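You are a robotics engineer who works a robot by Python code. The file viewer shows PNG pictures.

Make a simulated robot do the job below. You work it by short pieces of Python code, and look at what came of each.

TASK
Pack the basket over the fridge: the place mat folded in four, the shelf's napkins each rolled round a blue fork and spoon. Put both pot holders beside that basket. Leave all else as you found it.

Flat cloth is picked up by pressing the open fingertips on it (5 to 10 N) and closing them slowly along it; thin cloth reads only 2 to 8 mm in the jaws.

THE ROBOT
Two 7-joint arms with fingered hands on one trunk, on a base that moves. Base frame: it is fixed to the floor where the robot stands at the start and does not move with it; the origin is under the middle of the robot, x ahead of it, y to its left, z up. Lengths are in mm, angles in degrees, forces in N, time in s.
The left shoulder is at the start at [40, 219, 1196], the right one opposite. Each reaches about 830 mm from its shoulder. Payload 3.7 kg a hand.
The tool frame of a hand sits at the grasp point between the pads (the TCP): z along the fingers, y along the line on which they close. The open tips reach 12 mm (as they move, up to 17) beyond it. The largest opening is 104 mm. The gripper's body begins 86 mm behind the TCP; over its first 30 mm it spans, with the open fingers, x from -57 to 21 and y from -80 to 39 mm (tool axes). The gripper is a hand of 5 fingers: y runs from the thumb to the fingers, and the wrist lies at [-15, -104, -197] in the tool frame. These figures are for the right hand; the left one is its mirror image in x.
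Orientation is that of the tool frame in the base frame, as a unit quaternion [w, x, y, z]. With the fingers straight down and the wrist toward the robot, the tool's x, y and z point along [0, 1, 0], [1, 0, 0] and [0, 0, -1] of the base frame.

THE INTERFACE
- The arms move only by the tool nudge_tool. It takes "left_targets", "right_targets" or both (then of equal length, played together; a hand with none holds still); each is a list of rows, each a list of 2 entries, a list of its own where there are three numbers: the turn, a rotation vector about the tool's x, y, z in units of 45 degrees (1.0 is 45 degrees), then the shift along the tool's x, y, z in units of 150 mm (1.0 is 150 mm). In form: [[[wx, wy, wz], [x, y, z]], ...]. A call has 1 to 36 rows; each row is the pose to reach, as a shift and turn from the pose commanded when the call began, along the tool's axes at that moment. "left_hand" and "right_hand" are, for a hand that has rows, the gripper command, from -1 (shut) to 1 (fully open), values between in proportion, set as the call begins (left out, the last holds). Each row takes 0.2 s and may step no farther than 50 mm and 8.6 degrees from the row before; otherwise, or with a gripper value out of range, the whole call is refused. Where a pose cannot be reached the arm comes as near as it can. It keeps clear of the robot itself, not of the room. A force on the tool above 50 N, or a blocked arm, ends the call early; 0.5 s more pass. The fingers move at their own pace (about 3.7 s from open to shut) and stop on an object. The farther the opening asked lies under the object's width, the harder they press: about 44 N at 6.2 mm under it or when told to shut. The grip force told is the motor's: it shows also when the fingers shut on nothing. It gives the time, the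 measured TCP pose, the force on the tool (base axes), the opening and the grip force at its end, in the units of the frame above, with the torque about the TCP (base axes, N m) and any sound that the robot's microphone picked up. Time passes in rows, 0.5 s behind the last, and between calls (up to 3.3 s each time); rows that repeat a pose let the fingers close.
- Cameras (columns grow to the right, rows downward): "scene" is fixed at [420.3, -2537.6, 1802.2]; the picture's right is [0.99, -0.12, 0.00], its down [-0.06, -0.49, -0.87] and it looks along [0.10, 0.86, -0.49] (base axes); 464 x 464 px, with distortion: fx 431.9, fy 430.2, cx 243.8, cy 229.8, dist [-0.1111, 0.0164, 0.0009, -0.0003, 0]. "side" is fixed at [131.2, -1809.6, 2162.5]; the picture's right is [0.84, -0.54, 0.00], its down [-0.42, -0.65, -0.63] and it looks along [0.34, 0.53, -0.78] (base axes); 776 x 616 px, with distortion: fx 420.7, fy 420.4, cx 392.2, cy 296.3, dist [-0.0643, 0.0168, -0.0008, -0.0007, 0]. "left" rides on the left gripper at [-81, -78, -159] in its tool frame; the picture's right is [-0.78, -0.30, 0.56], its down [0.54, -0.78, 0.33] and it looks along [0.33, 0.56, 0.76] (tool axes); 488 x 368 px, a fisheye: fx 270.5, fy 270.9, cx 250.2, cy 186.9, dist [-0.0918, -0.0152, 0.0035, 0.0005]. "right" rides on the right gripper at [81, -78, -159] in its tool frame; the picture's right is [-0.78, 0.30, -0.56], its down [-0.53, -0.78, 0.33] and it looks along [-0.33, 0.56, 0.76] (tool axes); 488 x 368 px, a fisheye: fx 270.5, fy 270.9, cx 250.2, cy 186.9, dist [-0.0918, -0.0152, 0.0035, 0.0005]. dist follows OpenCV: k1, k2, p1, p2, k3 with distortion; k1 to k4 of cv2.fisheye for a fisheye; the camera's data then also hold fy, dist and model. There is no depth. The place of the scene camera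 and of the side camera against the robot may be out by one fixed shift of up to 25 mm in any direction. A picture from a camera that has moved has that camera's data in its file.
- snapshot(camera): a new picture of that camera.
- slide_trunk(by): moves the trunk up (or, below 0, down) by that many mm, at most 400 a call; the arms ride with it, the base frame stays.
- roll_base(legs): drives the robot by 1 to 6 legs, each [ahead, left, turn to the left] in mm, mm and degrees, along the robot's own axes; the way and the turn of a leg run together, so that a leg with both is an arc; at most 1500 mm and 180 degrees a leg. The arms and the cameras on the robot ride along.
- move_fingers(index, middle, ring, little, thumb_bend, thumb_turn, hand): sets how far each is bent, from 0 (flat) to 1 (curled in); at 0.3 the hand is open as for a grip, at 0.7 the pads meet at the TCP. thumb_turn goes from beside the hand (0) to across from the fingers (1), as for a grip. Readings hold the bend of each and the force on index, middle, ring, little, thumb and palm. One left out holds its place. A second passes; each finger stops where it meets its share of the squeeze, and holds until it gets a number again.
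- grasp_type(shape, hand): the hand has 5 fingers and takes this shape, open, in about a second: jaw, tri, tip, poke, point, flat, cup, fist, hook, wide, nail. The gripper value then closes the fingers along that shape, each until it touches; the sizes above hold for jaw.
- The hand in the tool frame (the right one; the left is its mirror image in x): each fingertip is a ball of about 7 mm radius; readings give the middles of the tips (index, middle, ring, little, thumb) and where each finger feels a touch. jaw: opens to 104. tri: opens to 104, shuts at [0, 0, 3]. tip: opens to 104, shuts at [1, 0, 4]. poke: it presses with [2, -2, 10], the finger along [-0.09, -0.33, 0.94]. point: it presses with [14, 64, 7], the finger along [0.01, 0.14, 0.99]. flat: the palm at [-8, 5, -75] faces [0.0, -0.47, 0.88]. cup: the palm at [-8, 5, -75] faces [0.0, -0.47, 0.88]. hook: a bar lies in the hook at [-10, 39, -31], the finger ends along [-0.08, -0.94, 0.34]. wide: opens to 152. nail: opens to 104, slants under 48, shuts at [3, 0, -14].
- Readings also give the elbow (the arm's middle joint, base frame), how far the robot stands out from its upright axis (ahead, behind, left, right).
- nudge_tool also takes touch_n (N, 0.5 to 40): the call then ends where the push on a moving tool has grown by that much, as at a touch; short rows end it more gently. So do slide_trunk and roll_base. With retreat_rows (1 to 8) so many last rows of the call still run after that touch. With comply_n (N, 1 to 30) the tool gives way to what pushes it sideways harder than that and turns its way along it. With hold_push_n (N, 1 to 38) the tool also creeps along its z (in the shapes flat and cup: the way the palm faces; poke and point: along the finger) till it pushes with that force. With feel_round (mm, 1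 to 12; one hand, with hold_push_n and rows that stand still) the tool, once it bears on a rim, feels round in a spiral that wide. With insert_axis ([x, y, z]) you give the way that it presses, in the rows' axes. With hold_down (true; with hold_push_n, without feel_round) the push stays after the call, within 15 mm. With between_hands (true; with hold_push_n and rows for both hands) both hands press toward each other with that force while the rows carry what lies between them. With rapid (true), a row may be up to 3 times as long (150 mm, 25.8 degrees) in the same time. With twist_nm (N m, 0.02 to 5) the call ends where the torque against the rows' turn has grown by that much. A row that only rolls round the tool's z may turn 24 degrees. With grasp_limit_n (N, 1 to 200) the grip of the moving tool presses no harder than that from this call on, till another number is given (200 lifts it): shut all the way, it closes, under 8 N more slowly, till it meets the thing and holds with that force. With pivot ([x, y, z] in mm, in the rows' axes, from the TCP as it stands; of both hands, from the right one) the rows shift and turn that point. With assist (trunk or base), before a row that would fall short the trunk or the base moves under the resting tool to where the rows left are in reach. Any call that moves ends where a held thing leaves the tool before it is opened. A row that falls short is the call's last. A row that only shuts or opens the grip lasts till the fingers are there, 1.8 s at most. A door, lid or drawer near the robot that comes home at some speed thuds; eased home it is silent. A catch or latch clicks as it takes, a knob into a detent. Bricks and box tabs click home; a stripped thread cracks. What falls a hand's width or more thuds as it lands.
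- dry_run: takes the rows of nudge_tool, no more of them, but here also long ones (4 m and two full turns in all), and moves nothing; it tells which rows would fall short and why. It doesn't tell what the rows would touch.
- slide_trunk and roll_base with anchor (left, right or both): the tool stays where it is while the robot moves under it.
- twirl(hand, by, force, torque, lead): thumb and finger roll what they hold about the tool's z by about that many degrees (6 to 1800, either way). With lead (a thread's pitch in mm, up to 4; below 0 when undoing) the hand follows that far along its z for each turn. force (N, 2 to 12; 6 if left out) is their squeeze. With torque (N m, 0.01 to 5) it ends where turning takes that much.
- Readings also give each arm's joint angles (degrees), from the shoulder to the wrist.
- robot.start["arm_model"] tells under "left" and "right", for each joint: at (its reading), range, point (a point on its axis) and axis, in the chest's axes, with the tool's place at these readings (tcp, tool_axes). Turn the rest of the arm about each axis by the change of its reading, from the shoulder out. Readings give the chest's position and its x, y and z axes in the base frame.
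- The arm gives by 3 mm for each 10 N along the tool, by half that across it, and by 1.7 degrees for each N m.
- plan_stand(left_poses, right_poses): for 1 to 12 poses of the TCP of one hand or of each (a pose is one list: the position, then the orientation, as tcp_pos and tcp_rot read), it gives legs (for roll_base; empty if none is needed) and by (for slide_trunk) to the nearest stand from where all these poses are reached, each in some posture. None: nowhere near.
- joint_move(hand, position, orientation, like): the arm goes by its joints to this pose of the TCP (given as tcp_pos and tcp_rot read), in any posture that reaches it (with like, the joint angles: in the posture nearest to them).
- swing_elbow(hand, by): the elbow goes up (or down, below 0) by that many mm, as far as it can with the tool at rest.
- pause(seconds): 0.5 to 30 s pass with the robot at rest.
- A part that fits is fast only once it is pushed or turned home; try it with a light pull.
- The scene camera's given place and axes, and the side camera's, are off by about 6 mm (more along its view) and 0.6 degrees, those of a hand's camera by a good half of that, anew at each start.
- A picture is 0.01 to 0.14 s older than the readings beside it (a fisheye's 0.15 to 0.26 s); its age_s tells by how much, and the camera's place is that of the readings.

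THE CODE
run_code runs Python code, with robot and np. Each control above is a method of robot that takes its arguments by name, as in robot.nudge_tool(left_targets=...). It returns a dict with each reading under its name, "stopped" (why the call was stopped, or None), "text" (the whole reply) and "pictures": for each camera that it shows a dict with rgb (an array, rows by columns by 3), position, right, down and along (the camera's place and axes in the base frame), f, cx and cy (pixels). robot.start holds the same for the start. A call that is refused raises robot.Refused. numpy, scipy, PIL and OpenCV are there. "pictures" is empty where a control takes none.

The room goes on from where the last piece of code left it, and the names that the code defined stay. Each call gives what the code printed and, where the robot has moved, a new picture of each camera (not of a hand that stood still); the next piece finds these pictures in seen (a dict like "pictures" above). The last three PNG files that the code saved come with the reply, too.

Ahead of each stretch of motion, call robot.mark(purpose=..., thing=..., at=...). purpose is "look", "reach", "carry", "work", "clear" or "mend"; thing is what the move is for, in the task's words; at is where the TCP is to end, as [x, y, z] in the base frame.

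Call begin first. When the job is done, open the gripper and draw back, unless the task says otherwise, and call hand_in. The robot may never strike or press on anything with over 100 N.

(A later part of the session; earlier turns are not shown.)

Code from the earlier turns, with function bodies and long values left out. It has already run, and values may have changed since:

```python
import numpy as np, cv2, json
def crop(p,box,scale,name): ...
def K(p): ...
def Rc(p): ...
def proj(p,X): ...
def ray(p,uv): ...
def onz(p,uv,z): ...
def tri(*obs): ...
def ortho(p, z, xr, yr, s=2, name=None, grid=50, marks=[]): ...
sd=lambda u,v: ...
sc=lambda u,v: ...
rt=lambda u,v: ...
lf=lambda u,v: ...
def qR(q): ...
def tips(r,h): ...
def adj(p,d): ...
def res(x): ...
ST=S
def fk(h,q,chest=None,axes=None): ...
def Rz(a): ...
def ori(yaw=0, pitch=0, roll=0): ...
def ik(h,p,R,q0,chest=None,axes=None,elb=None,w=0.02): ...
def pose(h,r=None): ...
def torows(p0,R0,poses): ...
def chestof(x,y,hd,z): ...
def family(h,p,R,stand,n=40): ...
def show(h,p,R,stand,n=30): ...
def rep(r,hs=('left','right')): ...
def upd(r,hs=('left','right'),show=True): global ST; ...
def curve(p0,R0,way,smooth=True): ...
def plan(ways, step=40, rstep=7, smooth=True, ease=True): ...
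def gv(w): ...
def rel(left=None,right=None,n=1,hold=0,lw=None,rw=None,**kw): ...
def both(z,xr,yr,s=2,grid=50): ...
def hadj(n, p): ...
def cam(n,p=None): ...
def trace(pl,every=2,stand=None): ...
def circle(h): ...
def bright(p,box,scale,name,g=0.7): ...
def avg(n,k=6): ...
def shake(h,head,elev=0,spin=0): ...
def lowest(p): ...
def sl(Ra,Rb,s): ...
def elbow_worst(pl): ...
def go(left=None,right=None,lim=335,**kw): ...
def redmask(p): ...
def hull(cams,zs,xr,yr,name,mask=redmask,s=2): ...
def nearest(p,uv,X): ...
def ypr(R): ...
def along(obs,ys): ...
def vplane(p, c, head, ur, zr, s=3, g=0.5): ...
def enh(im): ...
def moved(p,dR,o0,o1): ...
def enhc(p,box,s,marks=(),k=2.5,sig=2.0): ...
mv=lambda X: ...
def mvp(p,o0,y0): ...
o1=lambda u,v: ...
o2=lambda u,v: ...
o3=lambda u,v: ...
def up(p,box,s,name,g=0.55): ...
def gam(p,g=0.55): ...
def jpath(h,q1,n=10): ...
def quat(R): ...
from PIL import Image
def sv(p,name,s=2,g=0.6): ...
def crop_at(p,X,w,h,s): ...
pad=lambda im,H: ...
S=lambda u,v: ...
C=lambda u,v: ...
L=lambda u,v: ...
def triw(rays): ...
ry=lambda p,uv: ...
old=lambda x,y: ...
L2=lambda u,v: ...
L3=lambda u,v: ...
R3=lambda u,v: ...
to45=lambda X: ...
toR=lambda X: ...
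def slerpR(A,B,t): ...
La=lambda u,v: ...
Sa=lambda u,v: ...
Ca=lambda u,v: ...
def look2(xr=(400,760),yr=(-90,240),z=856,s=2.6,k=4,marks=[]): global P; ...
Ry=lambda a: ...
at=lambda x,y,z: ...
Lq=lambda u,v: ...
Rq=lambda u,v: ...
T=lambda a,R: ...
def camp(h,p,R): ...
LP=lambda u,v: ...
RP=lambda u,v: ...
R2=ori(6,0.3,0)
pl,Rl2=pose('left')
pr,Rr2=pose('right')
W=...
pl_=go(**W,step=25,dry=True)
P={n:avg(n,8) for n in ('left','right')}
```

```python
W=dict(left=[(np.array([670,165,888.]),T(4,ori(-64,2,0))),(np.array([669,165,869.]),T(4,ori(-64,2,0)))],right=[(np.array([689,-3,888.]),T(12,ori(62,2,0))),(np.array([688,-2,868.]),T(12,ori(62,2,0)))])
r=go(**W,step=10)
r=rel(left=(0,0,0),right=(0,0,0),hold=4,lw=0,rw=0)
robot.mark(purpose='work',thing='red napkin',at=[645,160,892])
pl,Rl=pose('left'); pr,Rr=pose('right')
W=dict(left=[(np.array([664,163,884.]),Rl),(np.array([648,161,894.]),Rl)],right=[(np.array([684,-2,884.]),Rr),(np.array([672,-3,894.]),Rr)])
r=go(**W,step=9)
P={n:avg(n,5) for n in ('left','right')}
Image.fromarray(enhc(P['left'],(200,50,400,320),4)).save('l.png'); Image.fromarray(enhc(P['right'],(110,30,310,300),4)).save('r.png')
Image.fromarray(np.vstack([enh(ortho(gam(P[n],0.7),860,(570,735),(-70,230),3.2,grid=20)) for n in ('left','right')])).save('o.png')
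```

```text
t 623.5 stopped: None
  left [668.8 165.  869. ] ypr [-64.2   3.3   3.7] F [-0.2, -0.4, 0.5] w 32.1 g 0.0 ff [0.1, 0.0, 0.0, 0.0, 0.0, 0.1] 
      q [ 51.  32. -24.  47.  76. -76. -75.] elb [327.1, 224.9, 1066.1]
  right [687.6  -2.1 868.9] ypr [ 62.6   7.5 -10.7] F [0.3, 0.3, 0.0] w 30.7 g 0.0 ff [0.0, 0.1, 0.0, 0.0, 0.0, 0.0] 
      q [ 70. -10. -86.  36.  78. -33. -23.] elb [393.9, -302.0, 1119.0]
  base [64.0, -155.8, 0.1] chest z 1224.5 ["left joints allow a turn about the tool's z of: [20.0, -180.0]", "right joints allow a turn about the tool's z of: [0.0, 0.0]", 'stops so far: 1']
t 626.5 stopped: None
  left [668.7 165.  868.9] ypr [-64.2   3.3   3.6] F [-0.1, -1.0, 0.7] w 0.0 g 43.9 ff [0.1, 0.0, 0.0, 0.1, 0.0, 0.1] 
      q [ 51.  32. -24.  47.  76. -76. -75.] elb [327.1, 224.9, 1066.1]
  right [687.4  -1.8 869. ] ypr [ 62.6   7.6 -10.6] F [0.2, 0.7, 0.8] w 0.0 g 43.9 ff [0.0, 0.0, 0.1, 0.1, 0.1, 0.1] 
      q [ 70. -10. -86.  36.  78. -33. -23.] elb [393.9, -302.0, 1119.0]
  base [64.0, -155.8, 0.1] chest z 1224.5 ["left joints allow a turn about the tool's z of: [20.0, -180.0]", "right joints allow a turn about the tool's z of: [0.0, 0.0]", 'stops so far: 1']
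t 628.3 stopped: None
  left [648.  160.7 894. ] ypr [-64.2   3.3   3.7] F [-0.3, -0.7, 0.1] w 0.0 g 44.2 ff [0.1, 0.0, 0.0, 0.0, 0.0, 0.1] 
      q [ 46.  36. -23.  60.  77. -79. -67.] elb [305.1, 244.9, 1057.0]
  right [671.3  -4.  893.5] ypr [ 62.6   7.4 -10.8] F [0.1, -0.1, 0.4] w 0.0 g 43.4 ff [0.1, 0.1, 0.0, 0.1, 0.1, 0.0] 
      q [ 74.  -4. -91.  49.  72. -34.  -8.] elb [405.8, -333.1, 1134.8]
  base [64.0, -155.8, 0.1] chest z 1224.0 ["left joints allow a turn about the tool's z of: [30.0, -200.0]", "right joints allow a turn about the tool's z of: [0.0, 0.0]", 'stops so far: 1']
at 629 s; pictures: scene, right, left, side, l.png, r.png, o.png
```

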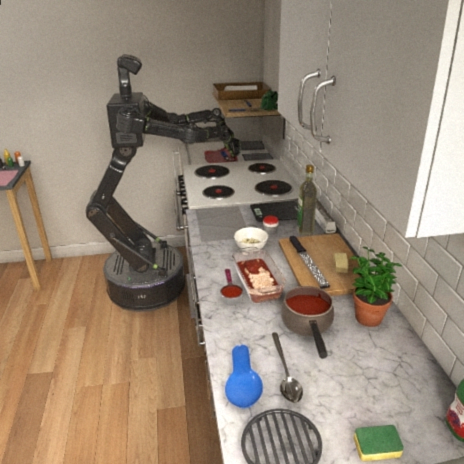

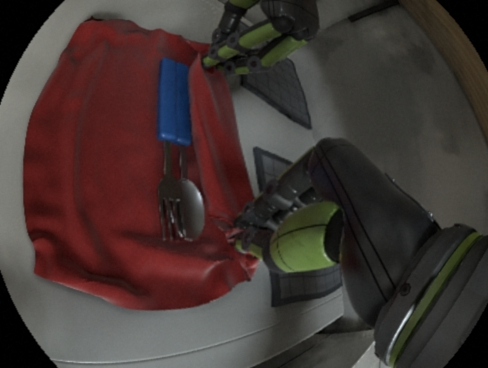

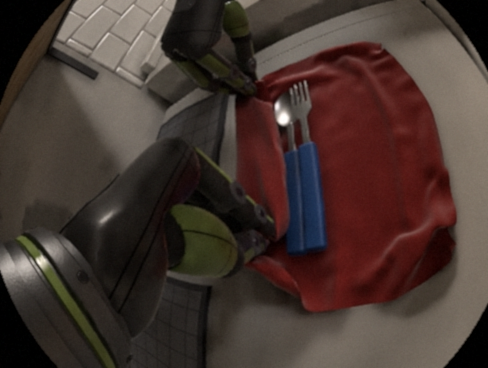

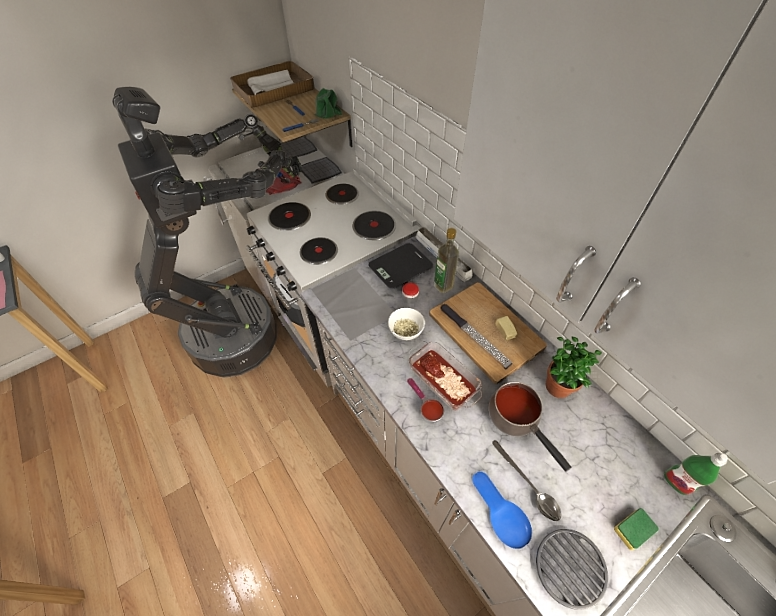

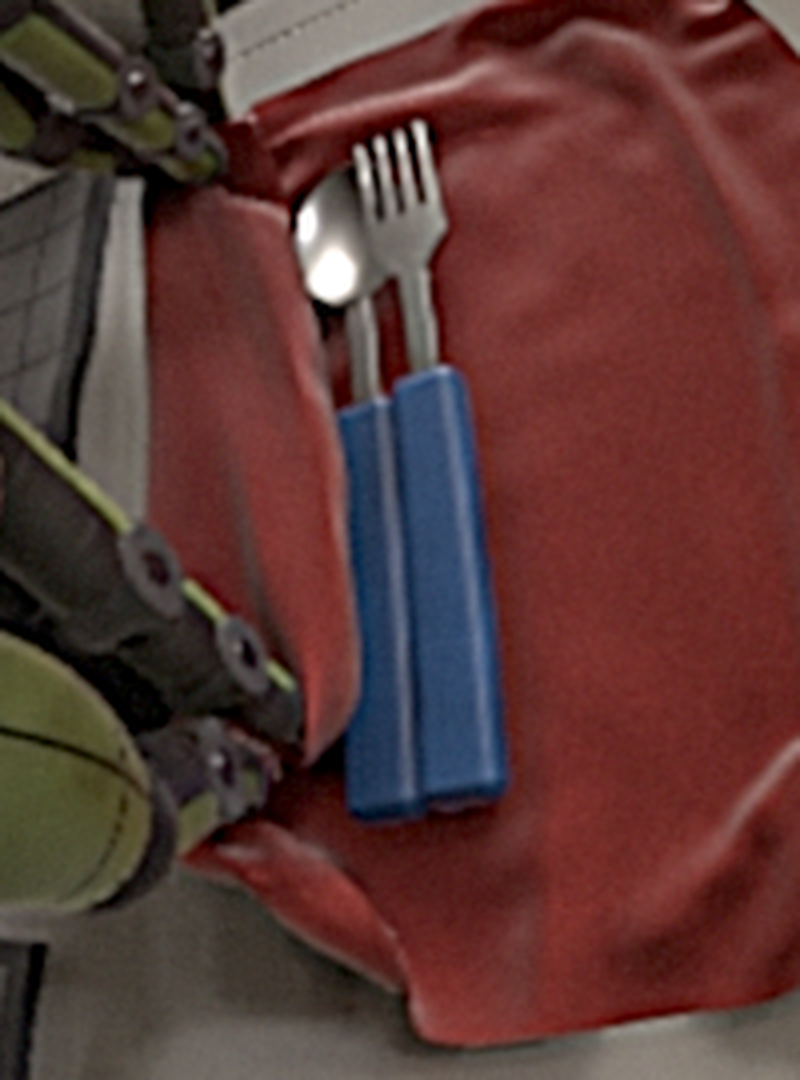

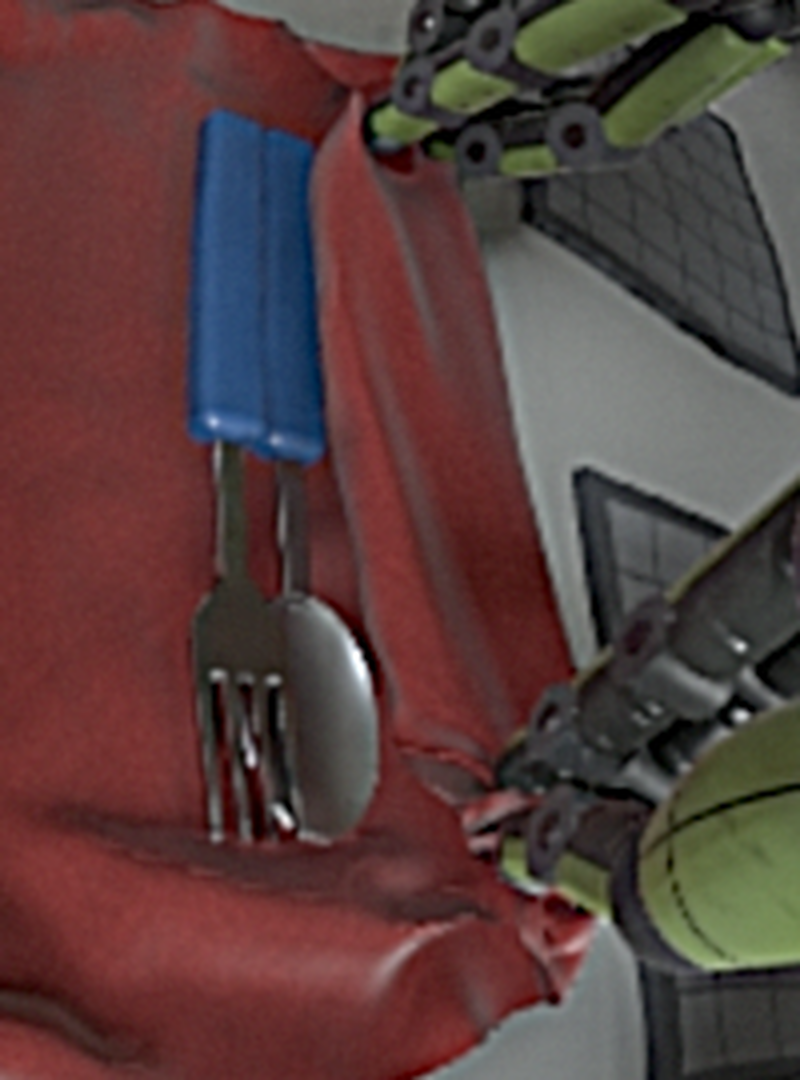

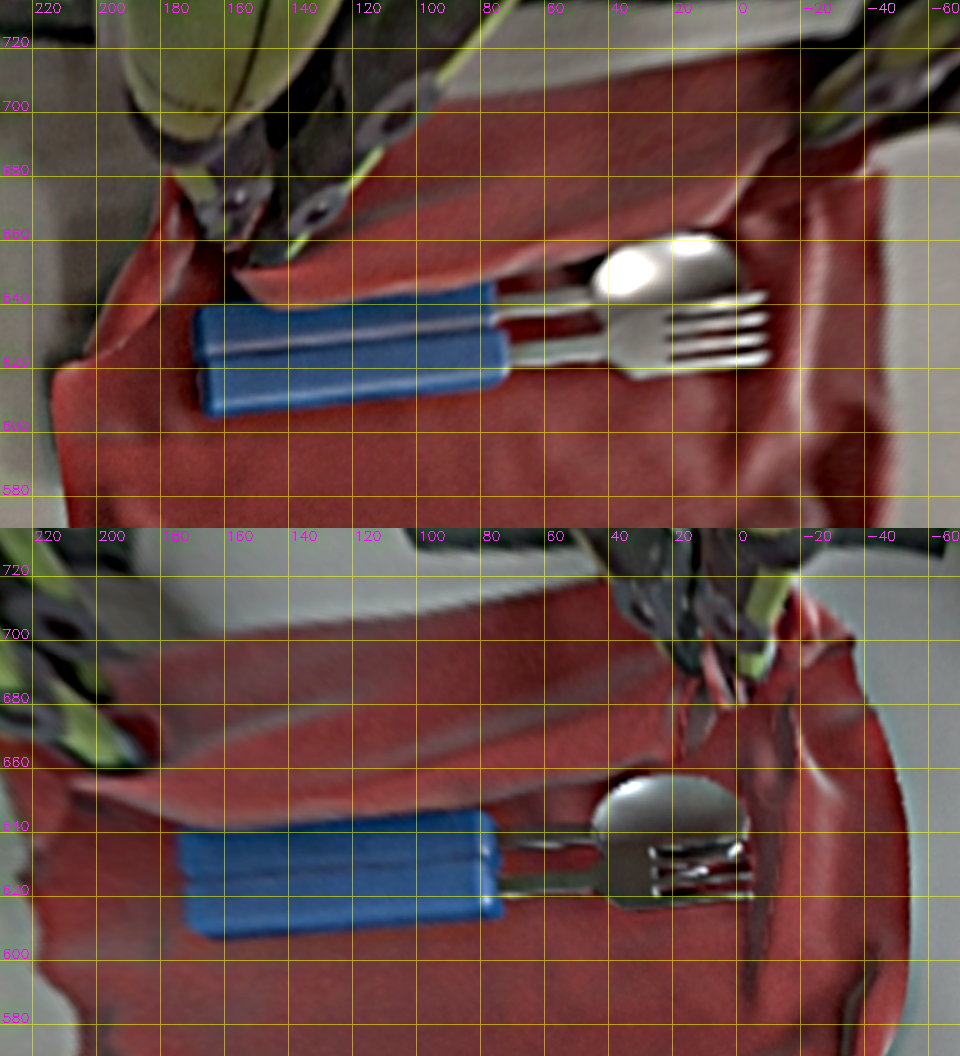

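```python
robot.mark(purpose='work',thing='red napkin',at=[610,159,881])
W=dict(left=[(np.array([628,160,891.]),T(4,Rl)),(np.array([610,159,881.]),T(8,Rl))],right=[(np.array([648,-4,892.]),T(3,Rr)),(np.array([627,-5,882.]),T(5,Rr))])
r=go(**W,step=9)
P={n:avg(n,5) for n in ('left','right')}
Image.fromarray(enhc(P['left'],(200,50,400,320),4)).save('l.png'); Image.fromarray(enhc(P['right'],(110,30,310,300),4)).save('r.png')
Image.fromarray(np.vstack([enh(ortho(gam(P[n],0.7),860,(480,700),(-70,230),2.8,grid=20)) for n in ('left','right')])).save('o.png')
```

```text
t 630.8 stopped: None
  left [609.6 159.  881.6] ypr [-64.7   6.7  10.8] F [-0.3, -0.7, 0.4] w 0.0 g 44.2 ff [0.1, 0.0, 0.0, 0.1, 0.0, 0.0] 
      q [ 30.  42. -17.  78.  79. -70. -66.] elb [242.0, 271.9, 1028.1]
  right [626.9  -4.5 881.6] ypr [ 63.2   9.9 -15. ] F [0.2, 0.0, -0.2] w 0.0 g 44.2 ff [0.1, 0.0, 0.0, 0.1, 0.0, 0.0] 
      q [ 72.   3. -95.  68.  46. -34.  18.] elb [404.1, -368.9, 1121.9]
  base [64.0, -155.8, 0.1] chest z 1224.6 ["left joints allow a turn about the tool's z of: [120.0, -270.0]", "right joints allow a turn about the tool's z of: [80.0, -10.0]", 'stops so far: 1']
at 631 s; pictures: scene, right, left, side, l.png, r.png, o.png
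```

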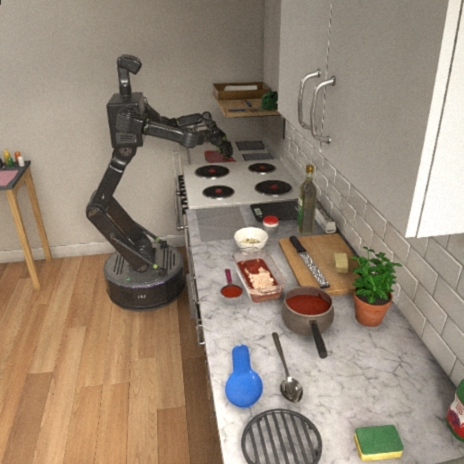

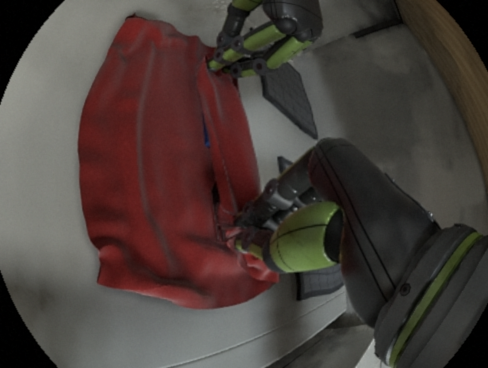

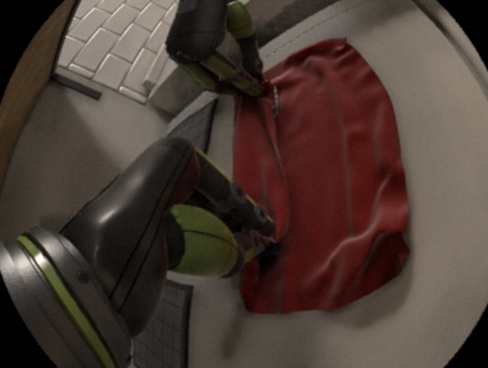

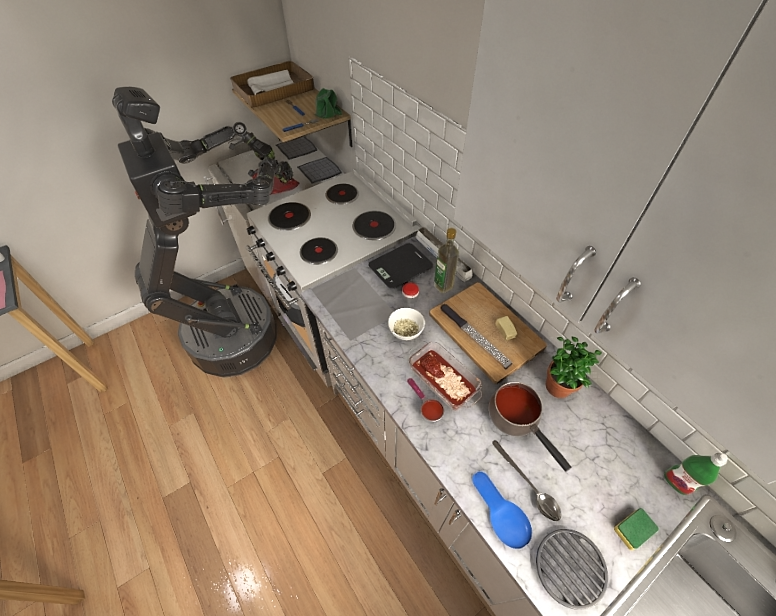

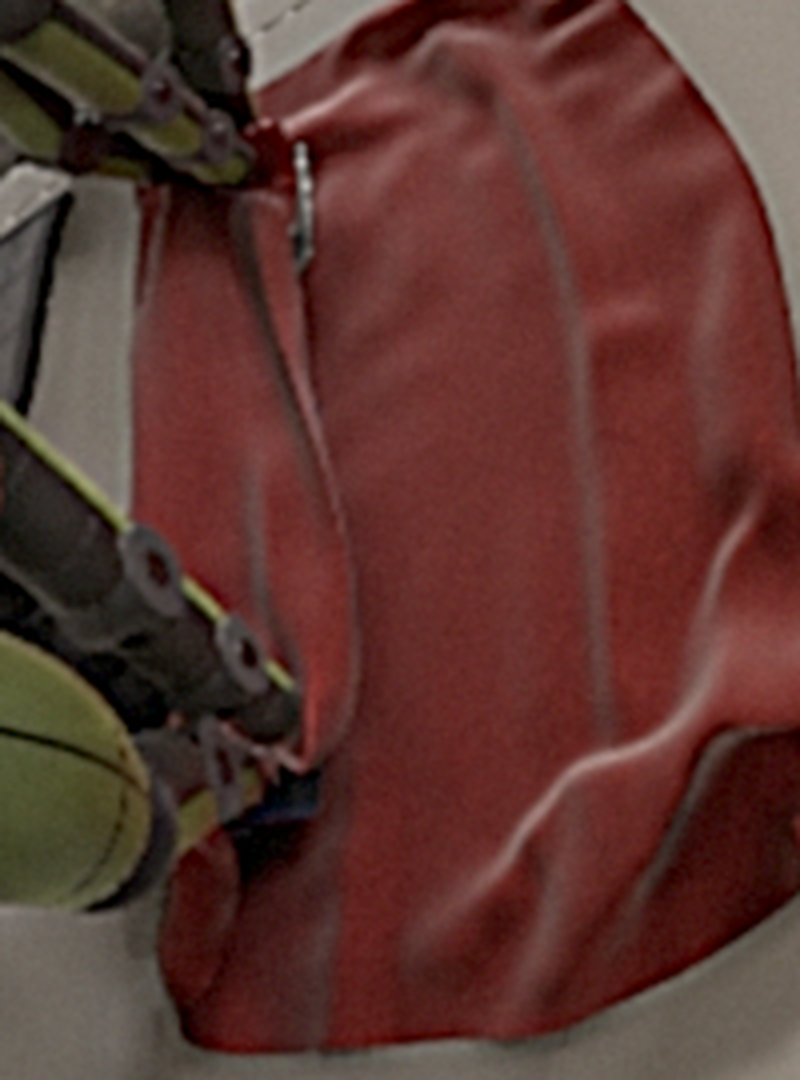

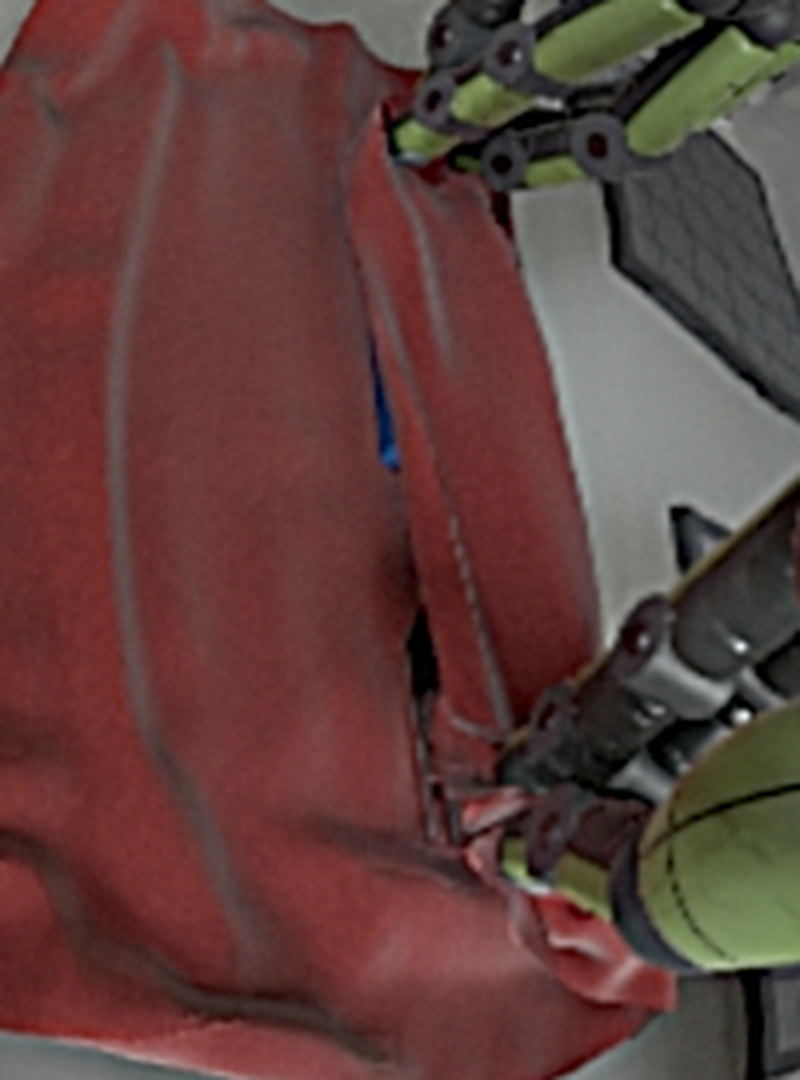

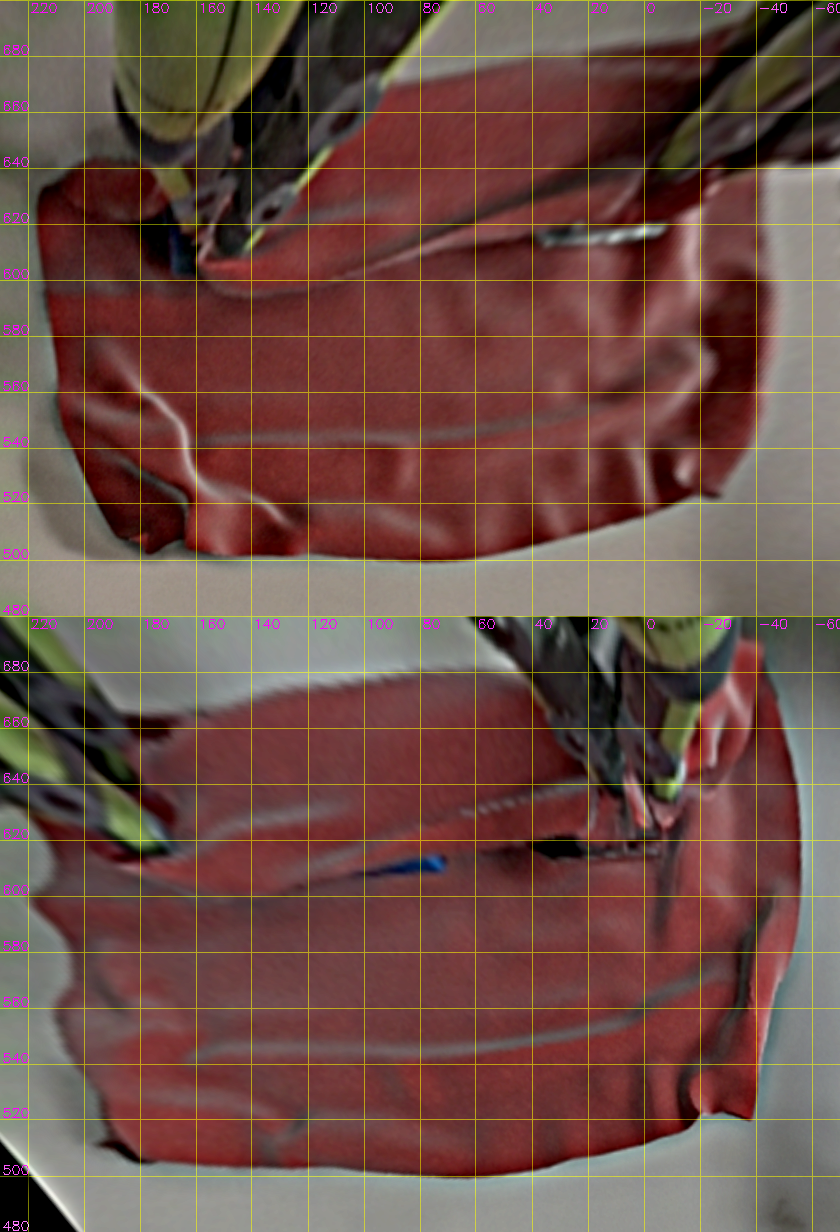

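```python
W=dict(left=[(np.array([598,158,878.]),T(9,Rl)),(np.array([590,158,871.]),T(10,Rl))],right=[(np.array([611,-5,879.]),T(5,Rr)),(np.array([601,-5,871.]),T(5,Rr))])
r=go(**W,step=9)
P={n:avg(n,5) for n in ('left','right')}
Image.fromarray(enhc(P['left'],(200,50,400,320),4)).save('l.png'); Image.fromarray(enhc(P['right'],(110,30,310,300),4)).save('r.png')
Image.fromarray(np.vstack([enh(ortho(gam(P[n],0.7),860,(480,700),(-70,230),2.8,grid=20)) for n in ('left','right')])).save('o.png')
```

```text
t 632.9 stopped: None
  left [589.7 157.4 871.2] ypr [-65.4   8.1  12.6] F [-0.1, -0.3, 1.3] w 0.0 g 43.9 ff [0.1, 0.3, 0.1, 0.0, 0.1, 0.1] 
      q [ 24.  44. -14.  84.  80. -67. -67.] elb [215.8, 278.9, 1018.9]
  right [601.2  -4.6 870.9] ypr [ 63.    9.9 -14.8] F [-0.2, -0.2, 1.7] w 0.0 g 43.5 ff [0.0, 0.0, 0.1, 0.1, 0.1, 0.1] 
      q [ 69.   4. -94.  74.  39. -37.  23.] elb [398.8, -378.1, 1108.0]
  base [64.0, -155.8, 0.1] chest z 1224.5 ["left joints allow a turn about the tool's z of: [130.0, -280.0]", "right joints allow a turn about the tool's z of: [80.0, -10.0]", 'stops so far: 1']
at 633 s; pictures: scene, right, left, side, l.png, r.png, o.png
```

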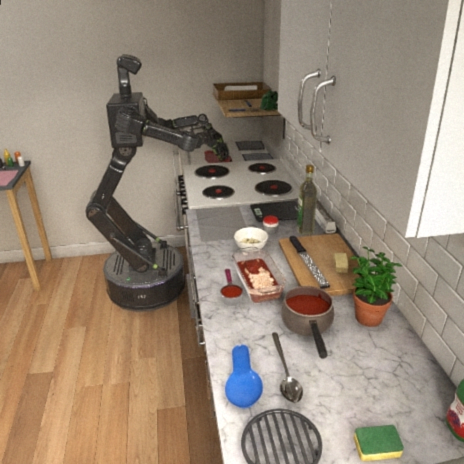

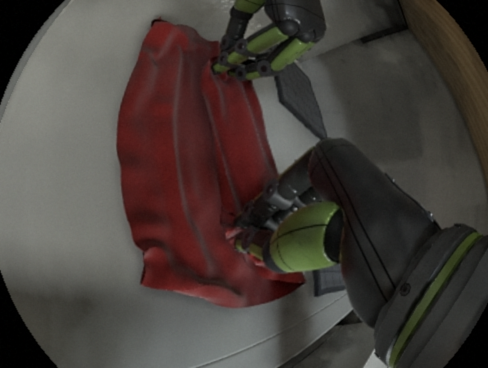

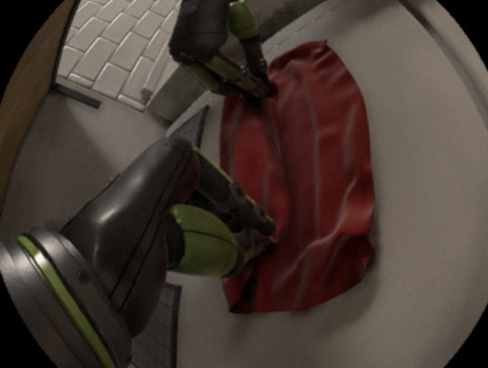

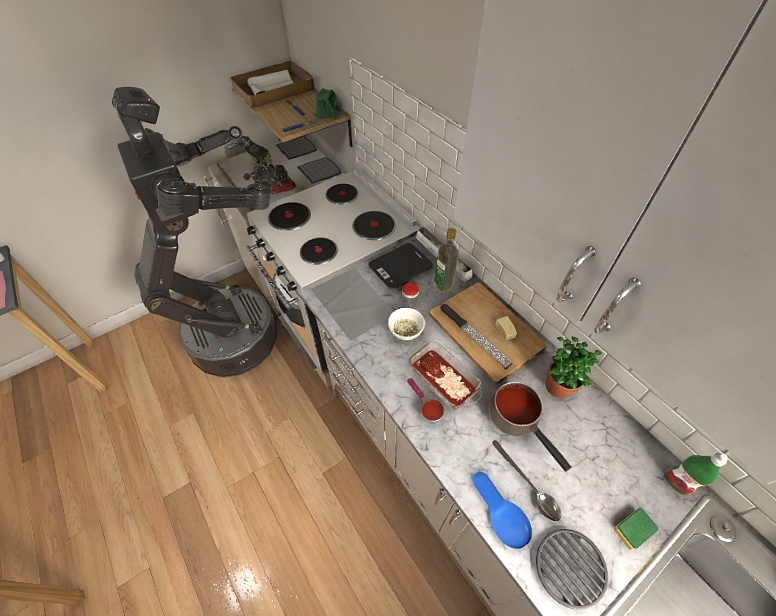

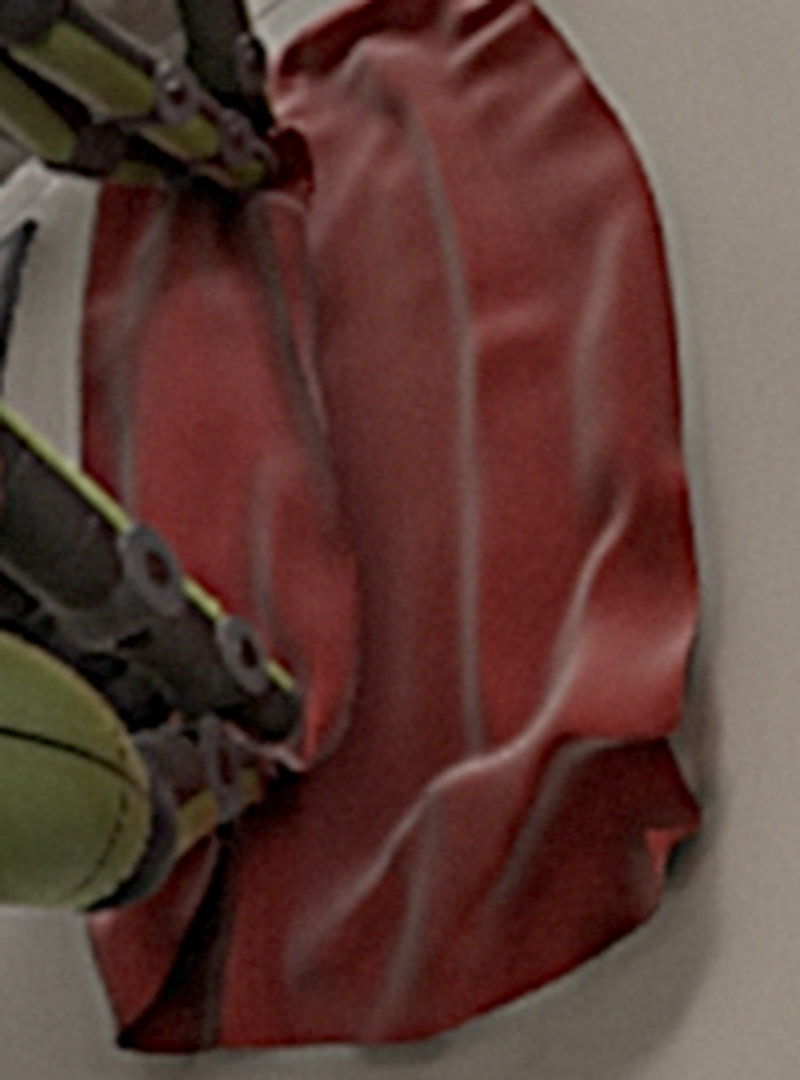

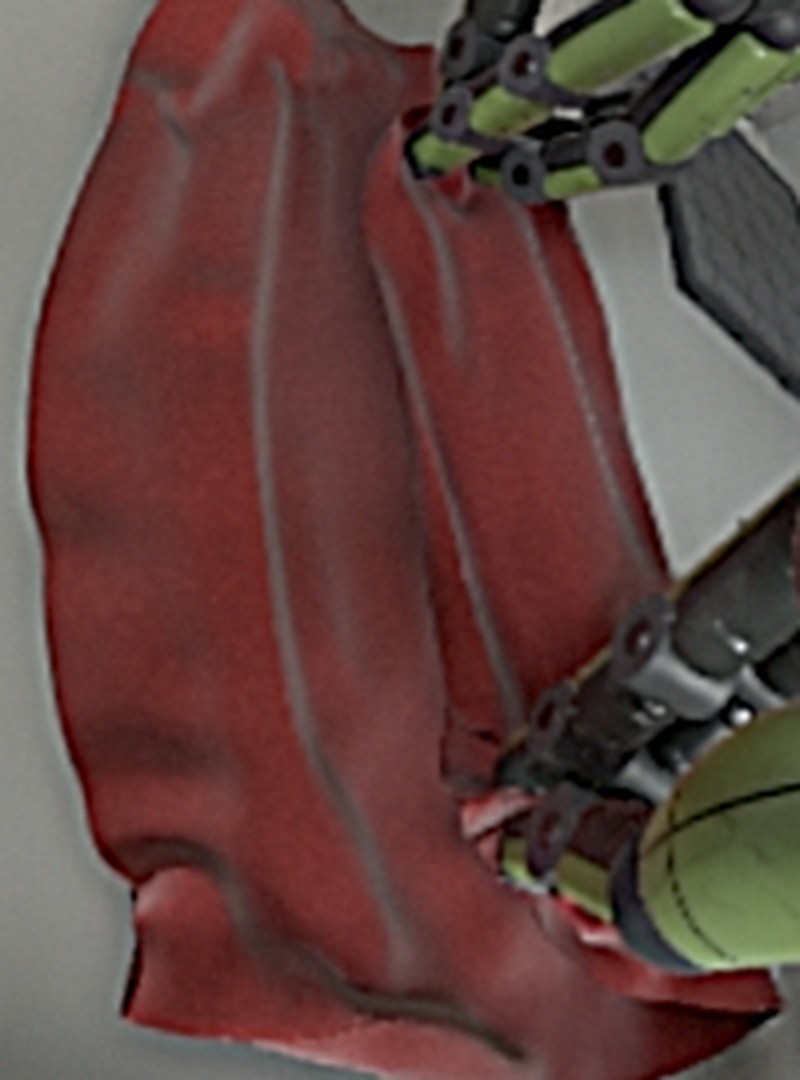

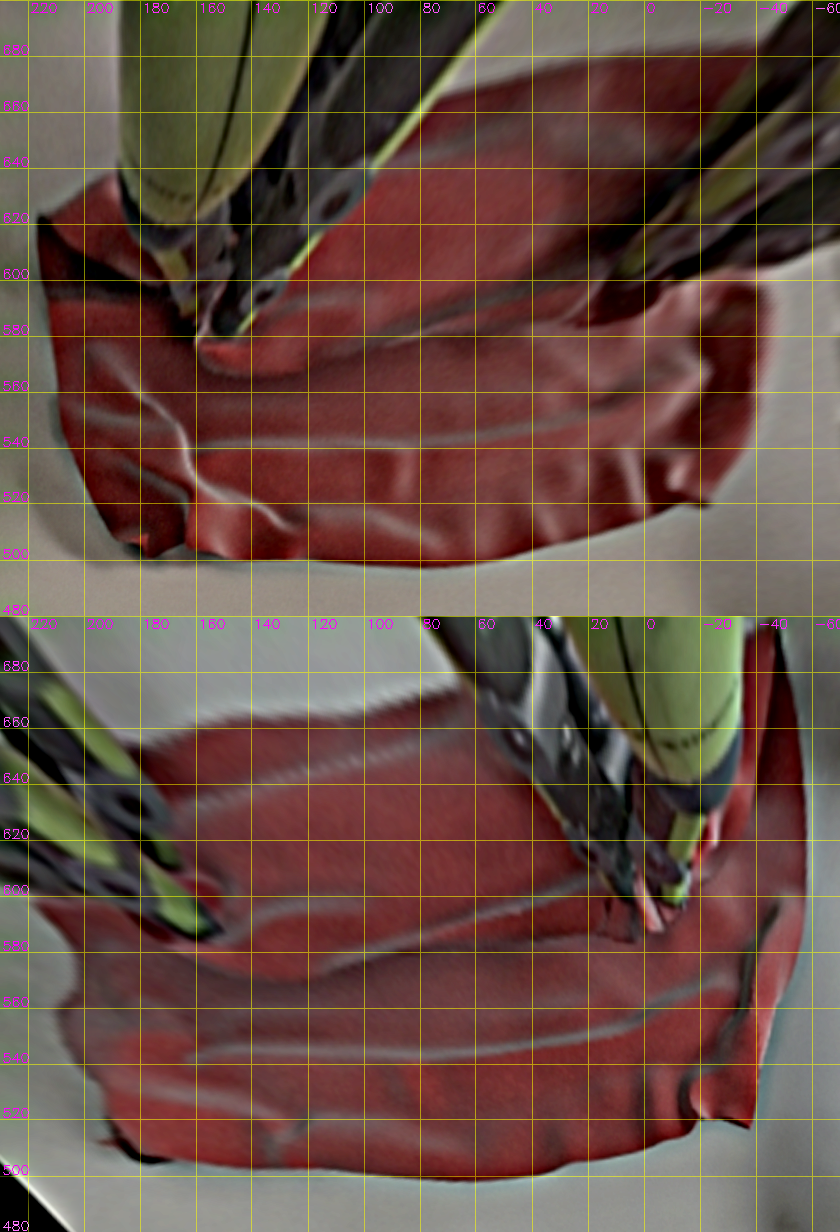

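```python
robot.mark(purpose='mend',thing='red napkin',at=[676,163,870])
W=dict(left=[(np.array([600,159,888.]),T(8,Rl)),(np.array([640,161,897.]),T(2,Rl)),(np.array([676,163,870.]),Rl)],right=[(np.array([612,-4,888.]),T(4,Rr)),(np.array([655,-3,897.]),T(1,Rr)),(np.array([688,-2,870.]),Rr)])
r=go(**W,step=14)
look2((480,740),(-90,230),860,2.6,3,[])
```

```text
t 636.4 stopped: None
  left [677.  163.5 869.9] ypr [-64.3   3.3   3.8] F [-0.2, -0.8, 0.5] w 0.0 g 44.2 ff [0.0, 0.0, 0.1, 0.1, 0.1, 0.0] 
      q [ 53.  31. -24.  44.  76. -76. -77.] elb [335.1, 219.1, 1071.1]
  right [688.7  -2.6 870.8] ypr [ 63.    7.9 -11. ] F [-0.1, 0.4, 0.2] w 0.0 g 43.8 ff [0.1, 0.0, 0.0, 0.0, 0.0, 0.0] 
      q [ 70.  -9. -88.  36.  80. -32. -22.] elb [396.2, -303.9, 1121.9]
  base [64.0, -155.8, 0.1] chest z 1224.4 ["left joints allow a turn about the tool's z of: [10.0, -180.0]", "right joints allow a turn about the tool's z of: [0.0, 0.0]", 'stops so far: 1']
at 637 s; pictures: scene, right, left, side, o.png
```

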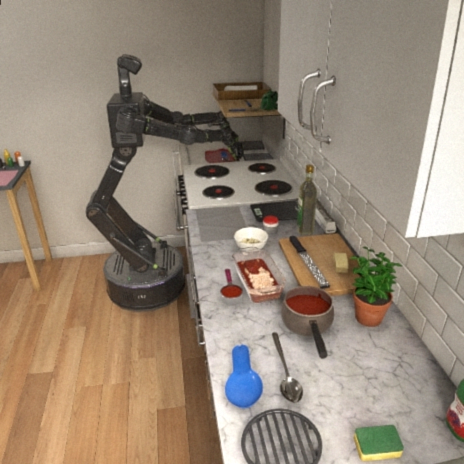

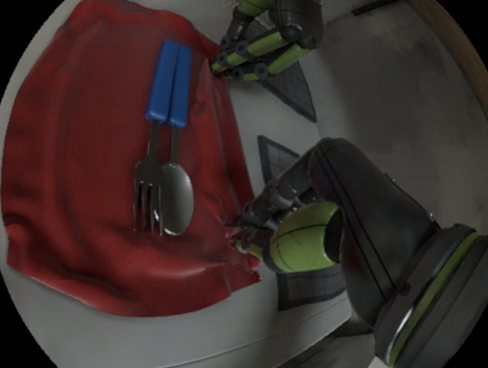

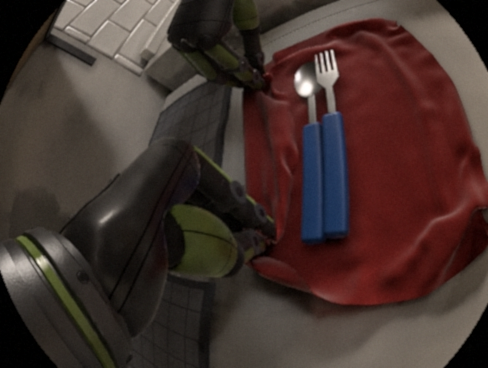

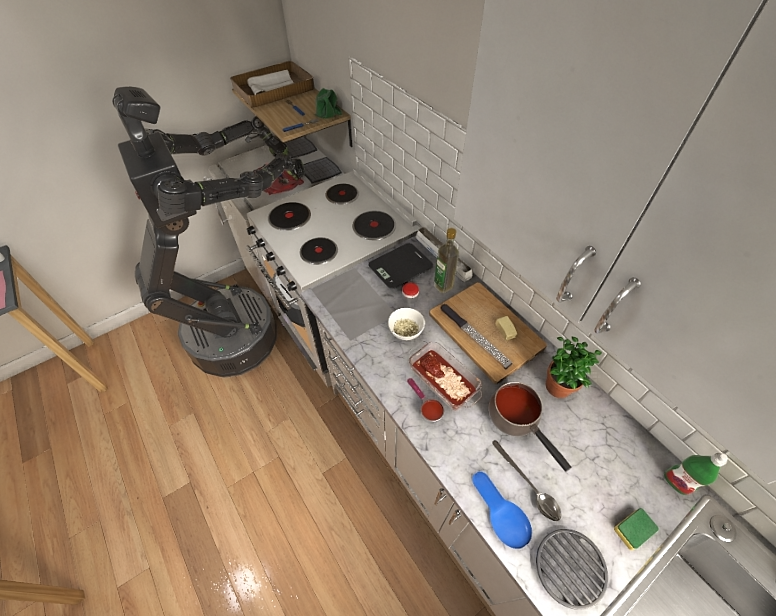

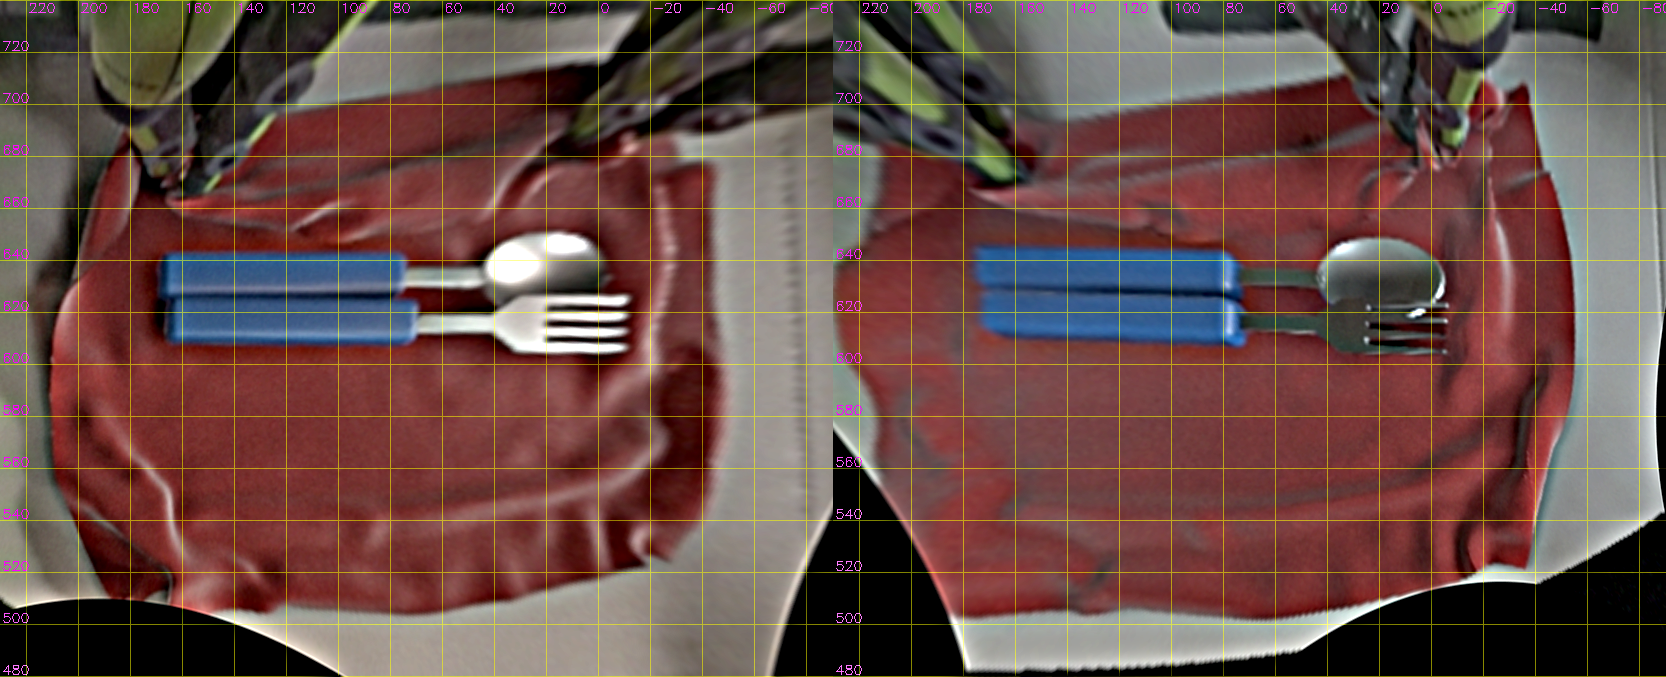

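```python
robot.mark(purpose='clear',thing='red napkin',at=[676,163,900])
pl,Rl2=pose('left'); pr,Rr2=pose('right')
r=rel(left=(0,0,1),right=(0,0,1),n=1,hold=1,lw=18,rw=18)
robot.mark(purpose='reach',thing='blue fork and spoon',at=[625,95,862])
W=dict(left=[(pl+[-3,0,30],Rl2),(np.array([648,128,908.]),ori(-30,3,2)),(np.array([625,95,888.]),ori(0,0.5,0))],
       right=[(pr+[-8,0,32],Rr2),(np.array([645,-55,918.]),T(8,ori(66,2,0))),(np.array([600,-95,925.]),ori(72,2,0))])
r=go(**W,step=25,lw=40,rw=32)
tp=tips(ST,'left'); print(tp.round())
look2((480,740),(-90,230),861,2.6,3,[[t[0],t[1],861] for t in tp])
```

```text
t 637.5 stopped: None
  left [677.5 163.9 871.2] ypr [-64.2   3.3   3.8] F [-0.2, -0.4, 0.1] w 20.9 g 0.1 ff [0.1, 0.1, 0.0, 0.0, 0.1, 0.0] 
      q [ 53.  31. -24.  44.  75. -76. -77.] elb [336.0, 219.0, 1071.9]
  right [688.6  -2.5 870.7] ypr [ 63.    7.7 -11. ] F [-0.1, 0.1, 0.3] w 20.3 g 0.0 ff [0.1, 0.0, 0.0, 0.0, 0.0, 0.0] 
      q [ 70.  -9. -88.  36.  80. -32. -23.] elb [396.2, -303.9, 1121.9]
  base [64.0, -155.8, 0.1] chest z 1224.4 ["left joints allow a turn about the tool's z of: [10.0, -180.0]", "right joints allow a turn about the tool's z of: [0.0, 0.0]", 'stops so far: 1']
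t 641.4 stopped: None
  left [624.1  94.3 888.2] ypr [-0.   0.5  0.3] F [-0.3, -0.5, 0.5] w 37.7 g 0.1 ff [0.1, 0.0, 0.0, 0.0, 0.0, 0.0] 
      q [ 31.  31. -25.  97.  25. -77.  26.] elb [259.2, 222.3, 997.0]
  right [599.6 -94.  925.4] ypr [72.2  2.1  0.2] F [0.2, -0.1, 0.4] w 29.7 g 0.2 ff [0.0, 0.1, 0.1, 0.0, 0.0, 0.0] 
      q [ 77.  16. -88.  73.  90. -47. -20.] elb [406.0, -442.2, 1154.0]
  base [64.0, -155.8, 0.1] chest z 1224.9 ["left joints allow a turn about the tool's z of: [120.0, -140.0]", "right joints allow a turn about the tool's z of: [150.0, -50.0]", 'stops so far: 1']
[[651.  88. 884.]
 [651. 105. 885.]
 [650. 122. 889.]
 [654. 137. 901.]
 [596.  94. 886.]]
at 641 s; pictures: scene, right, left, side, o.png
```

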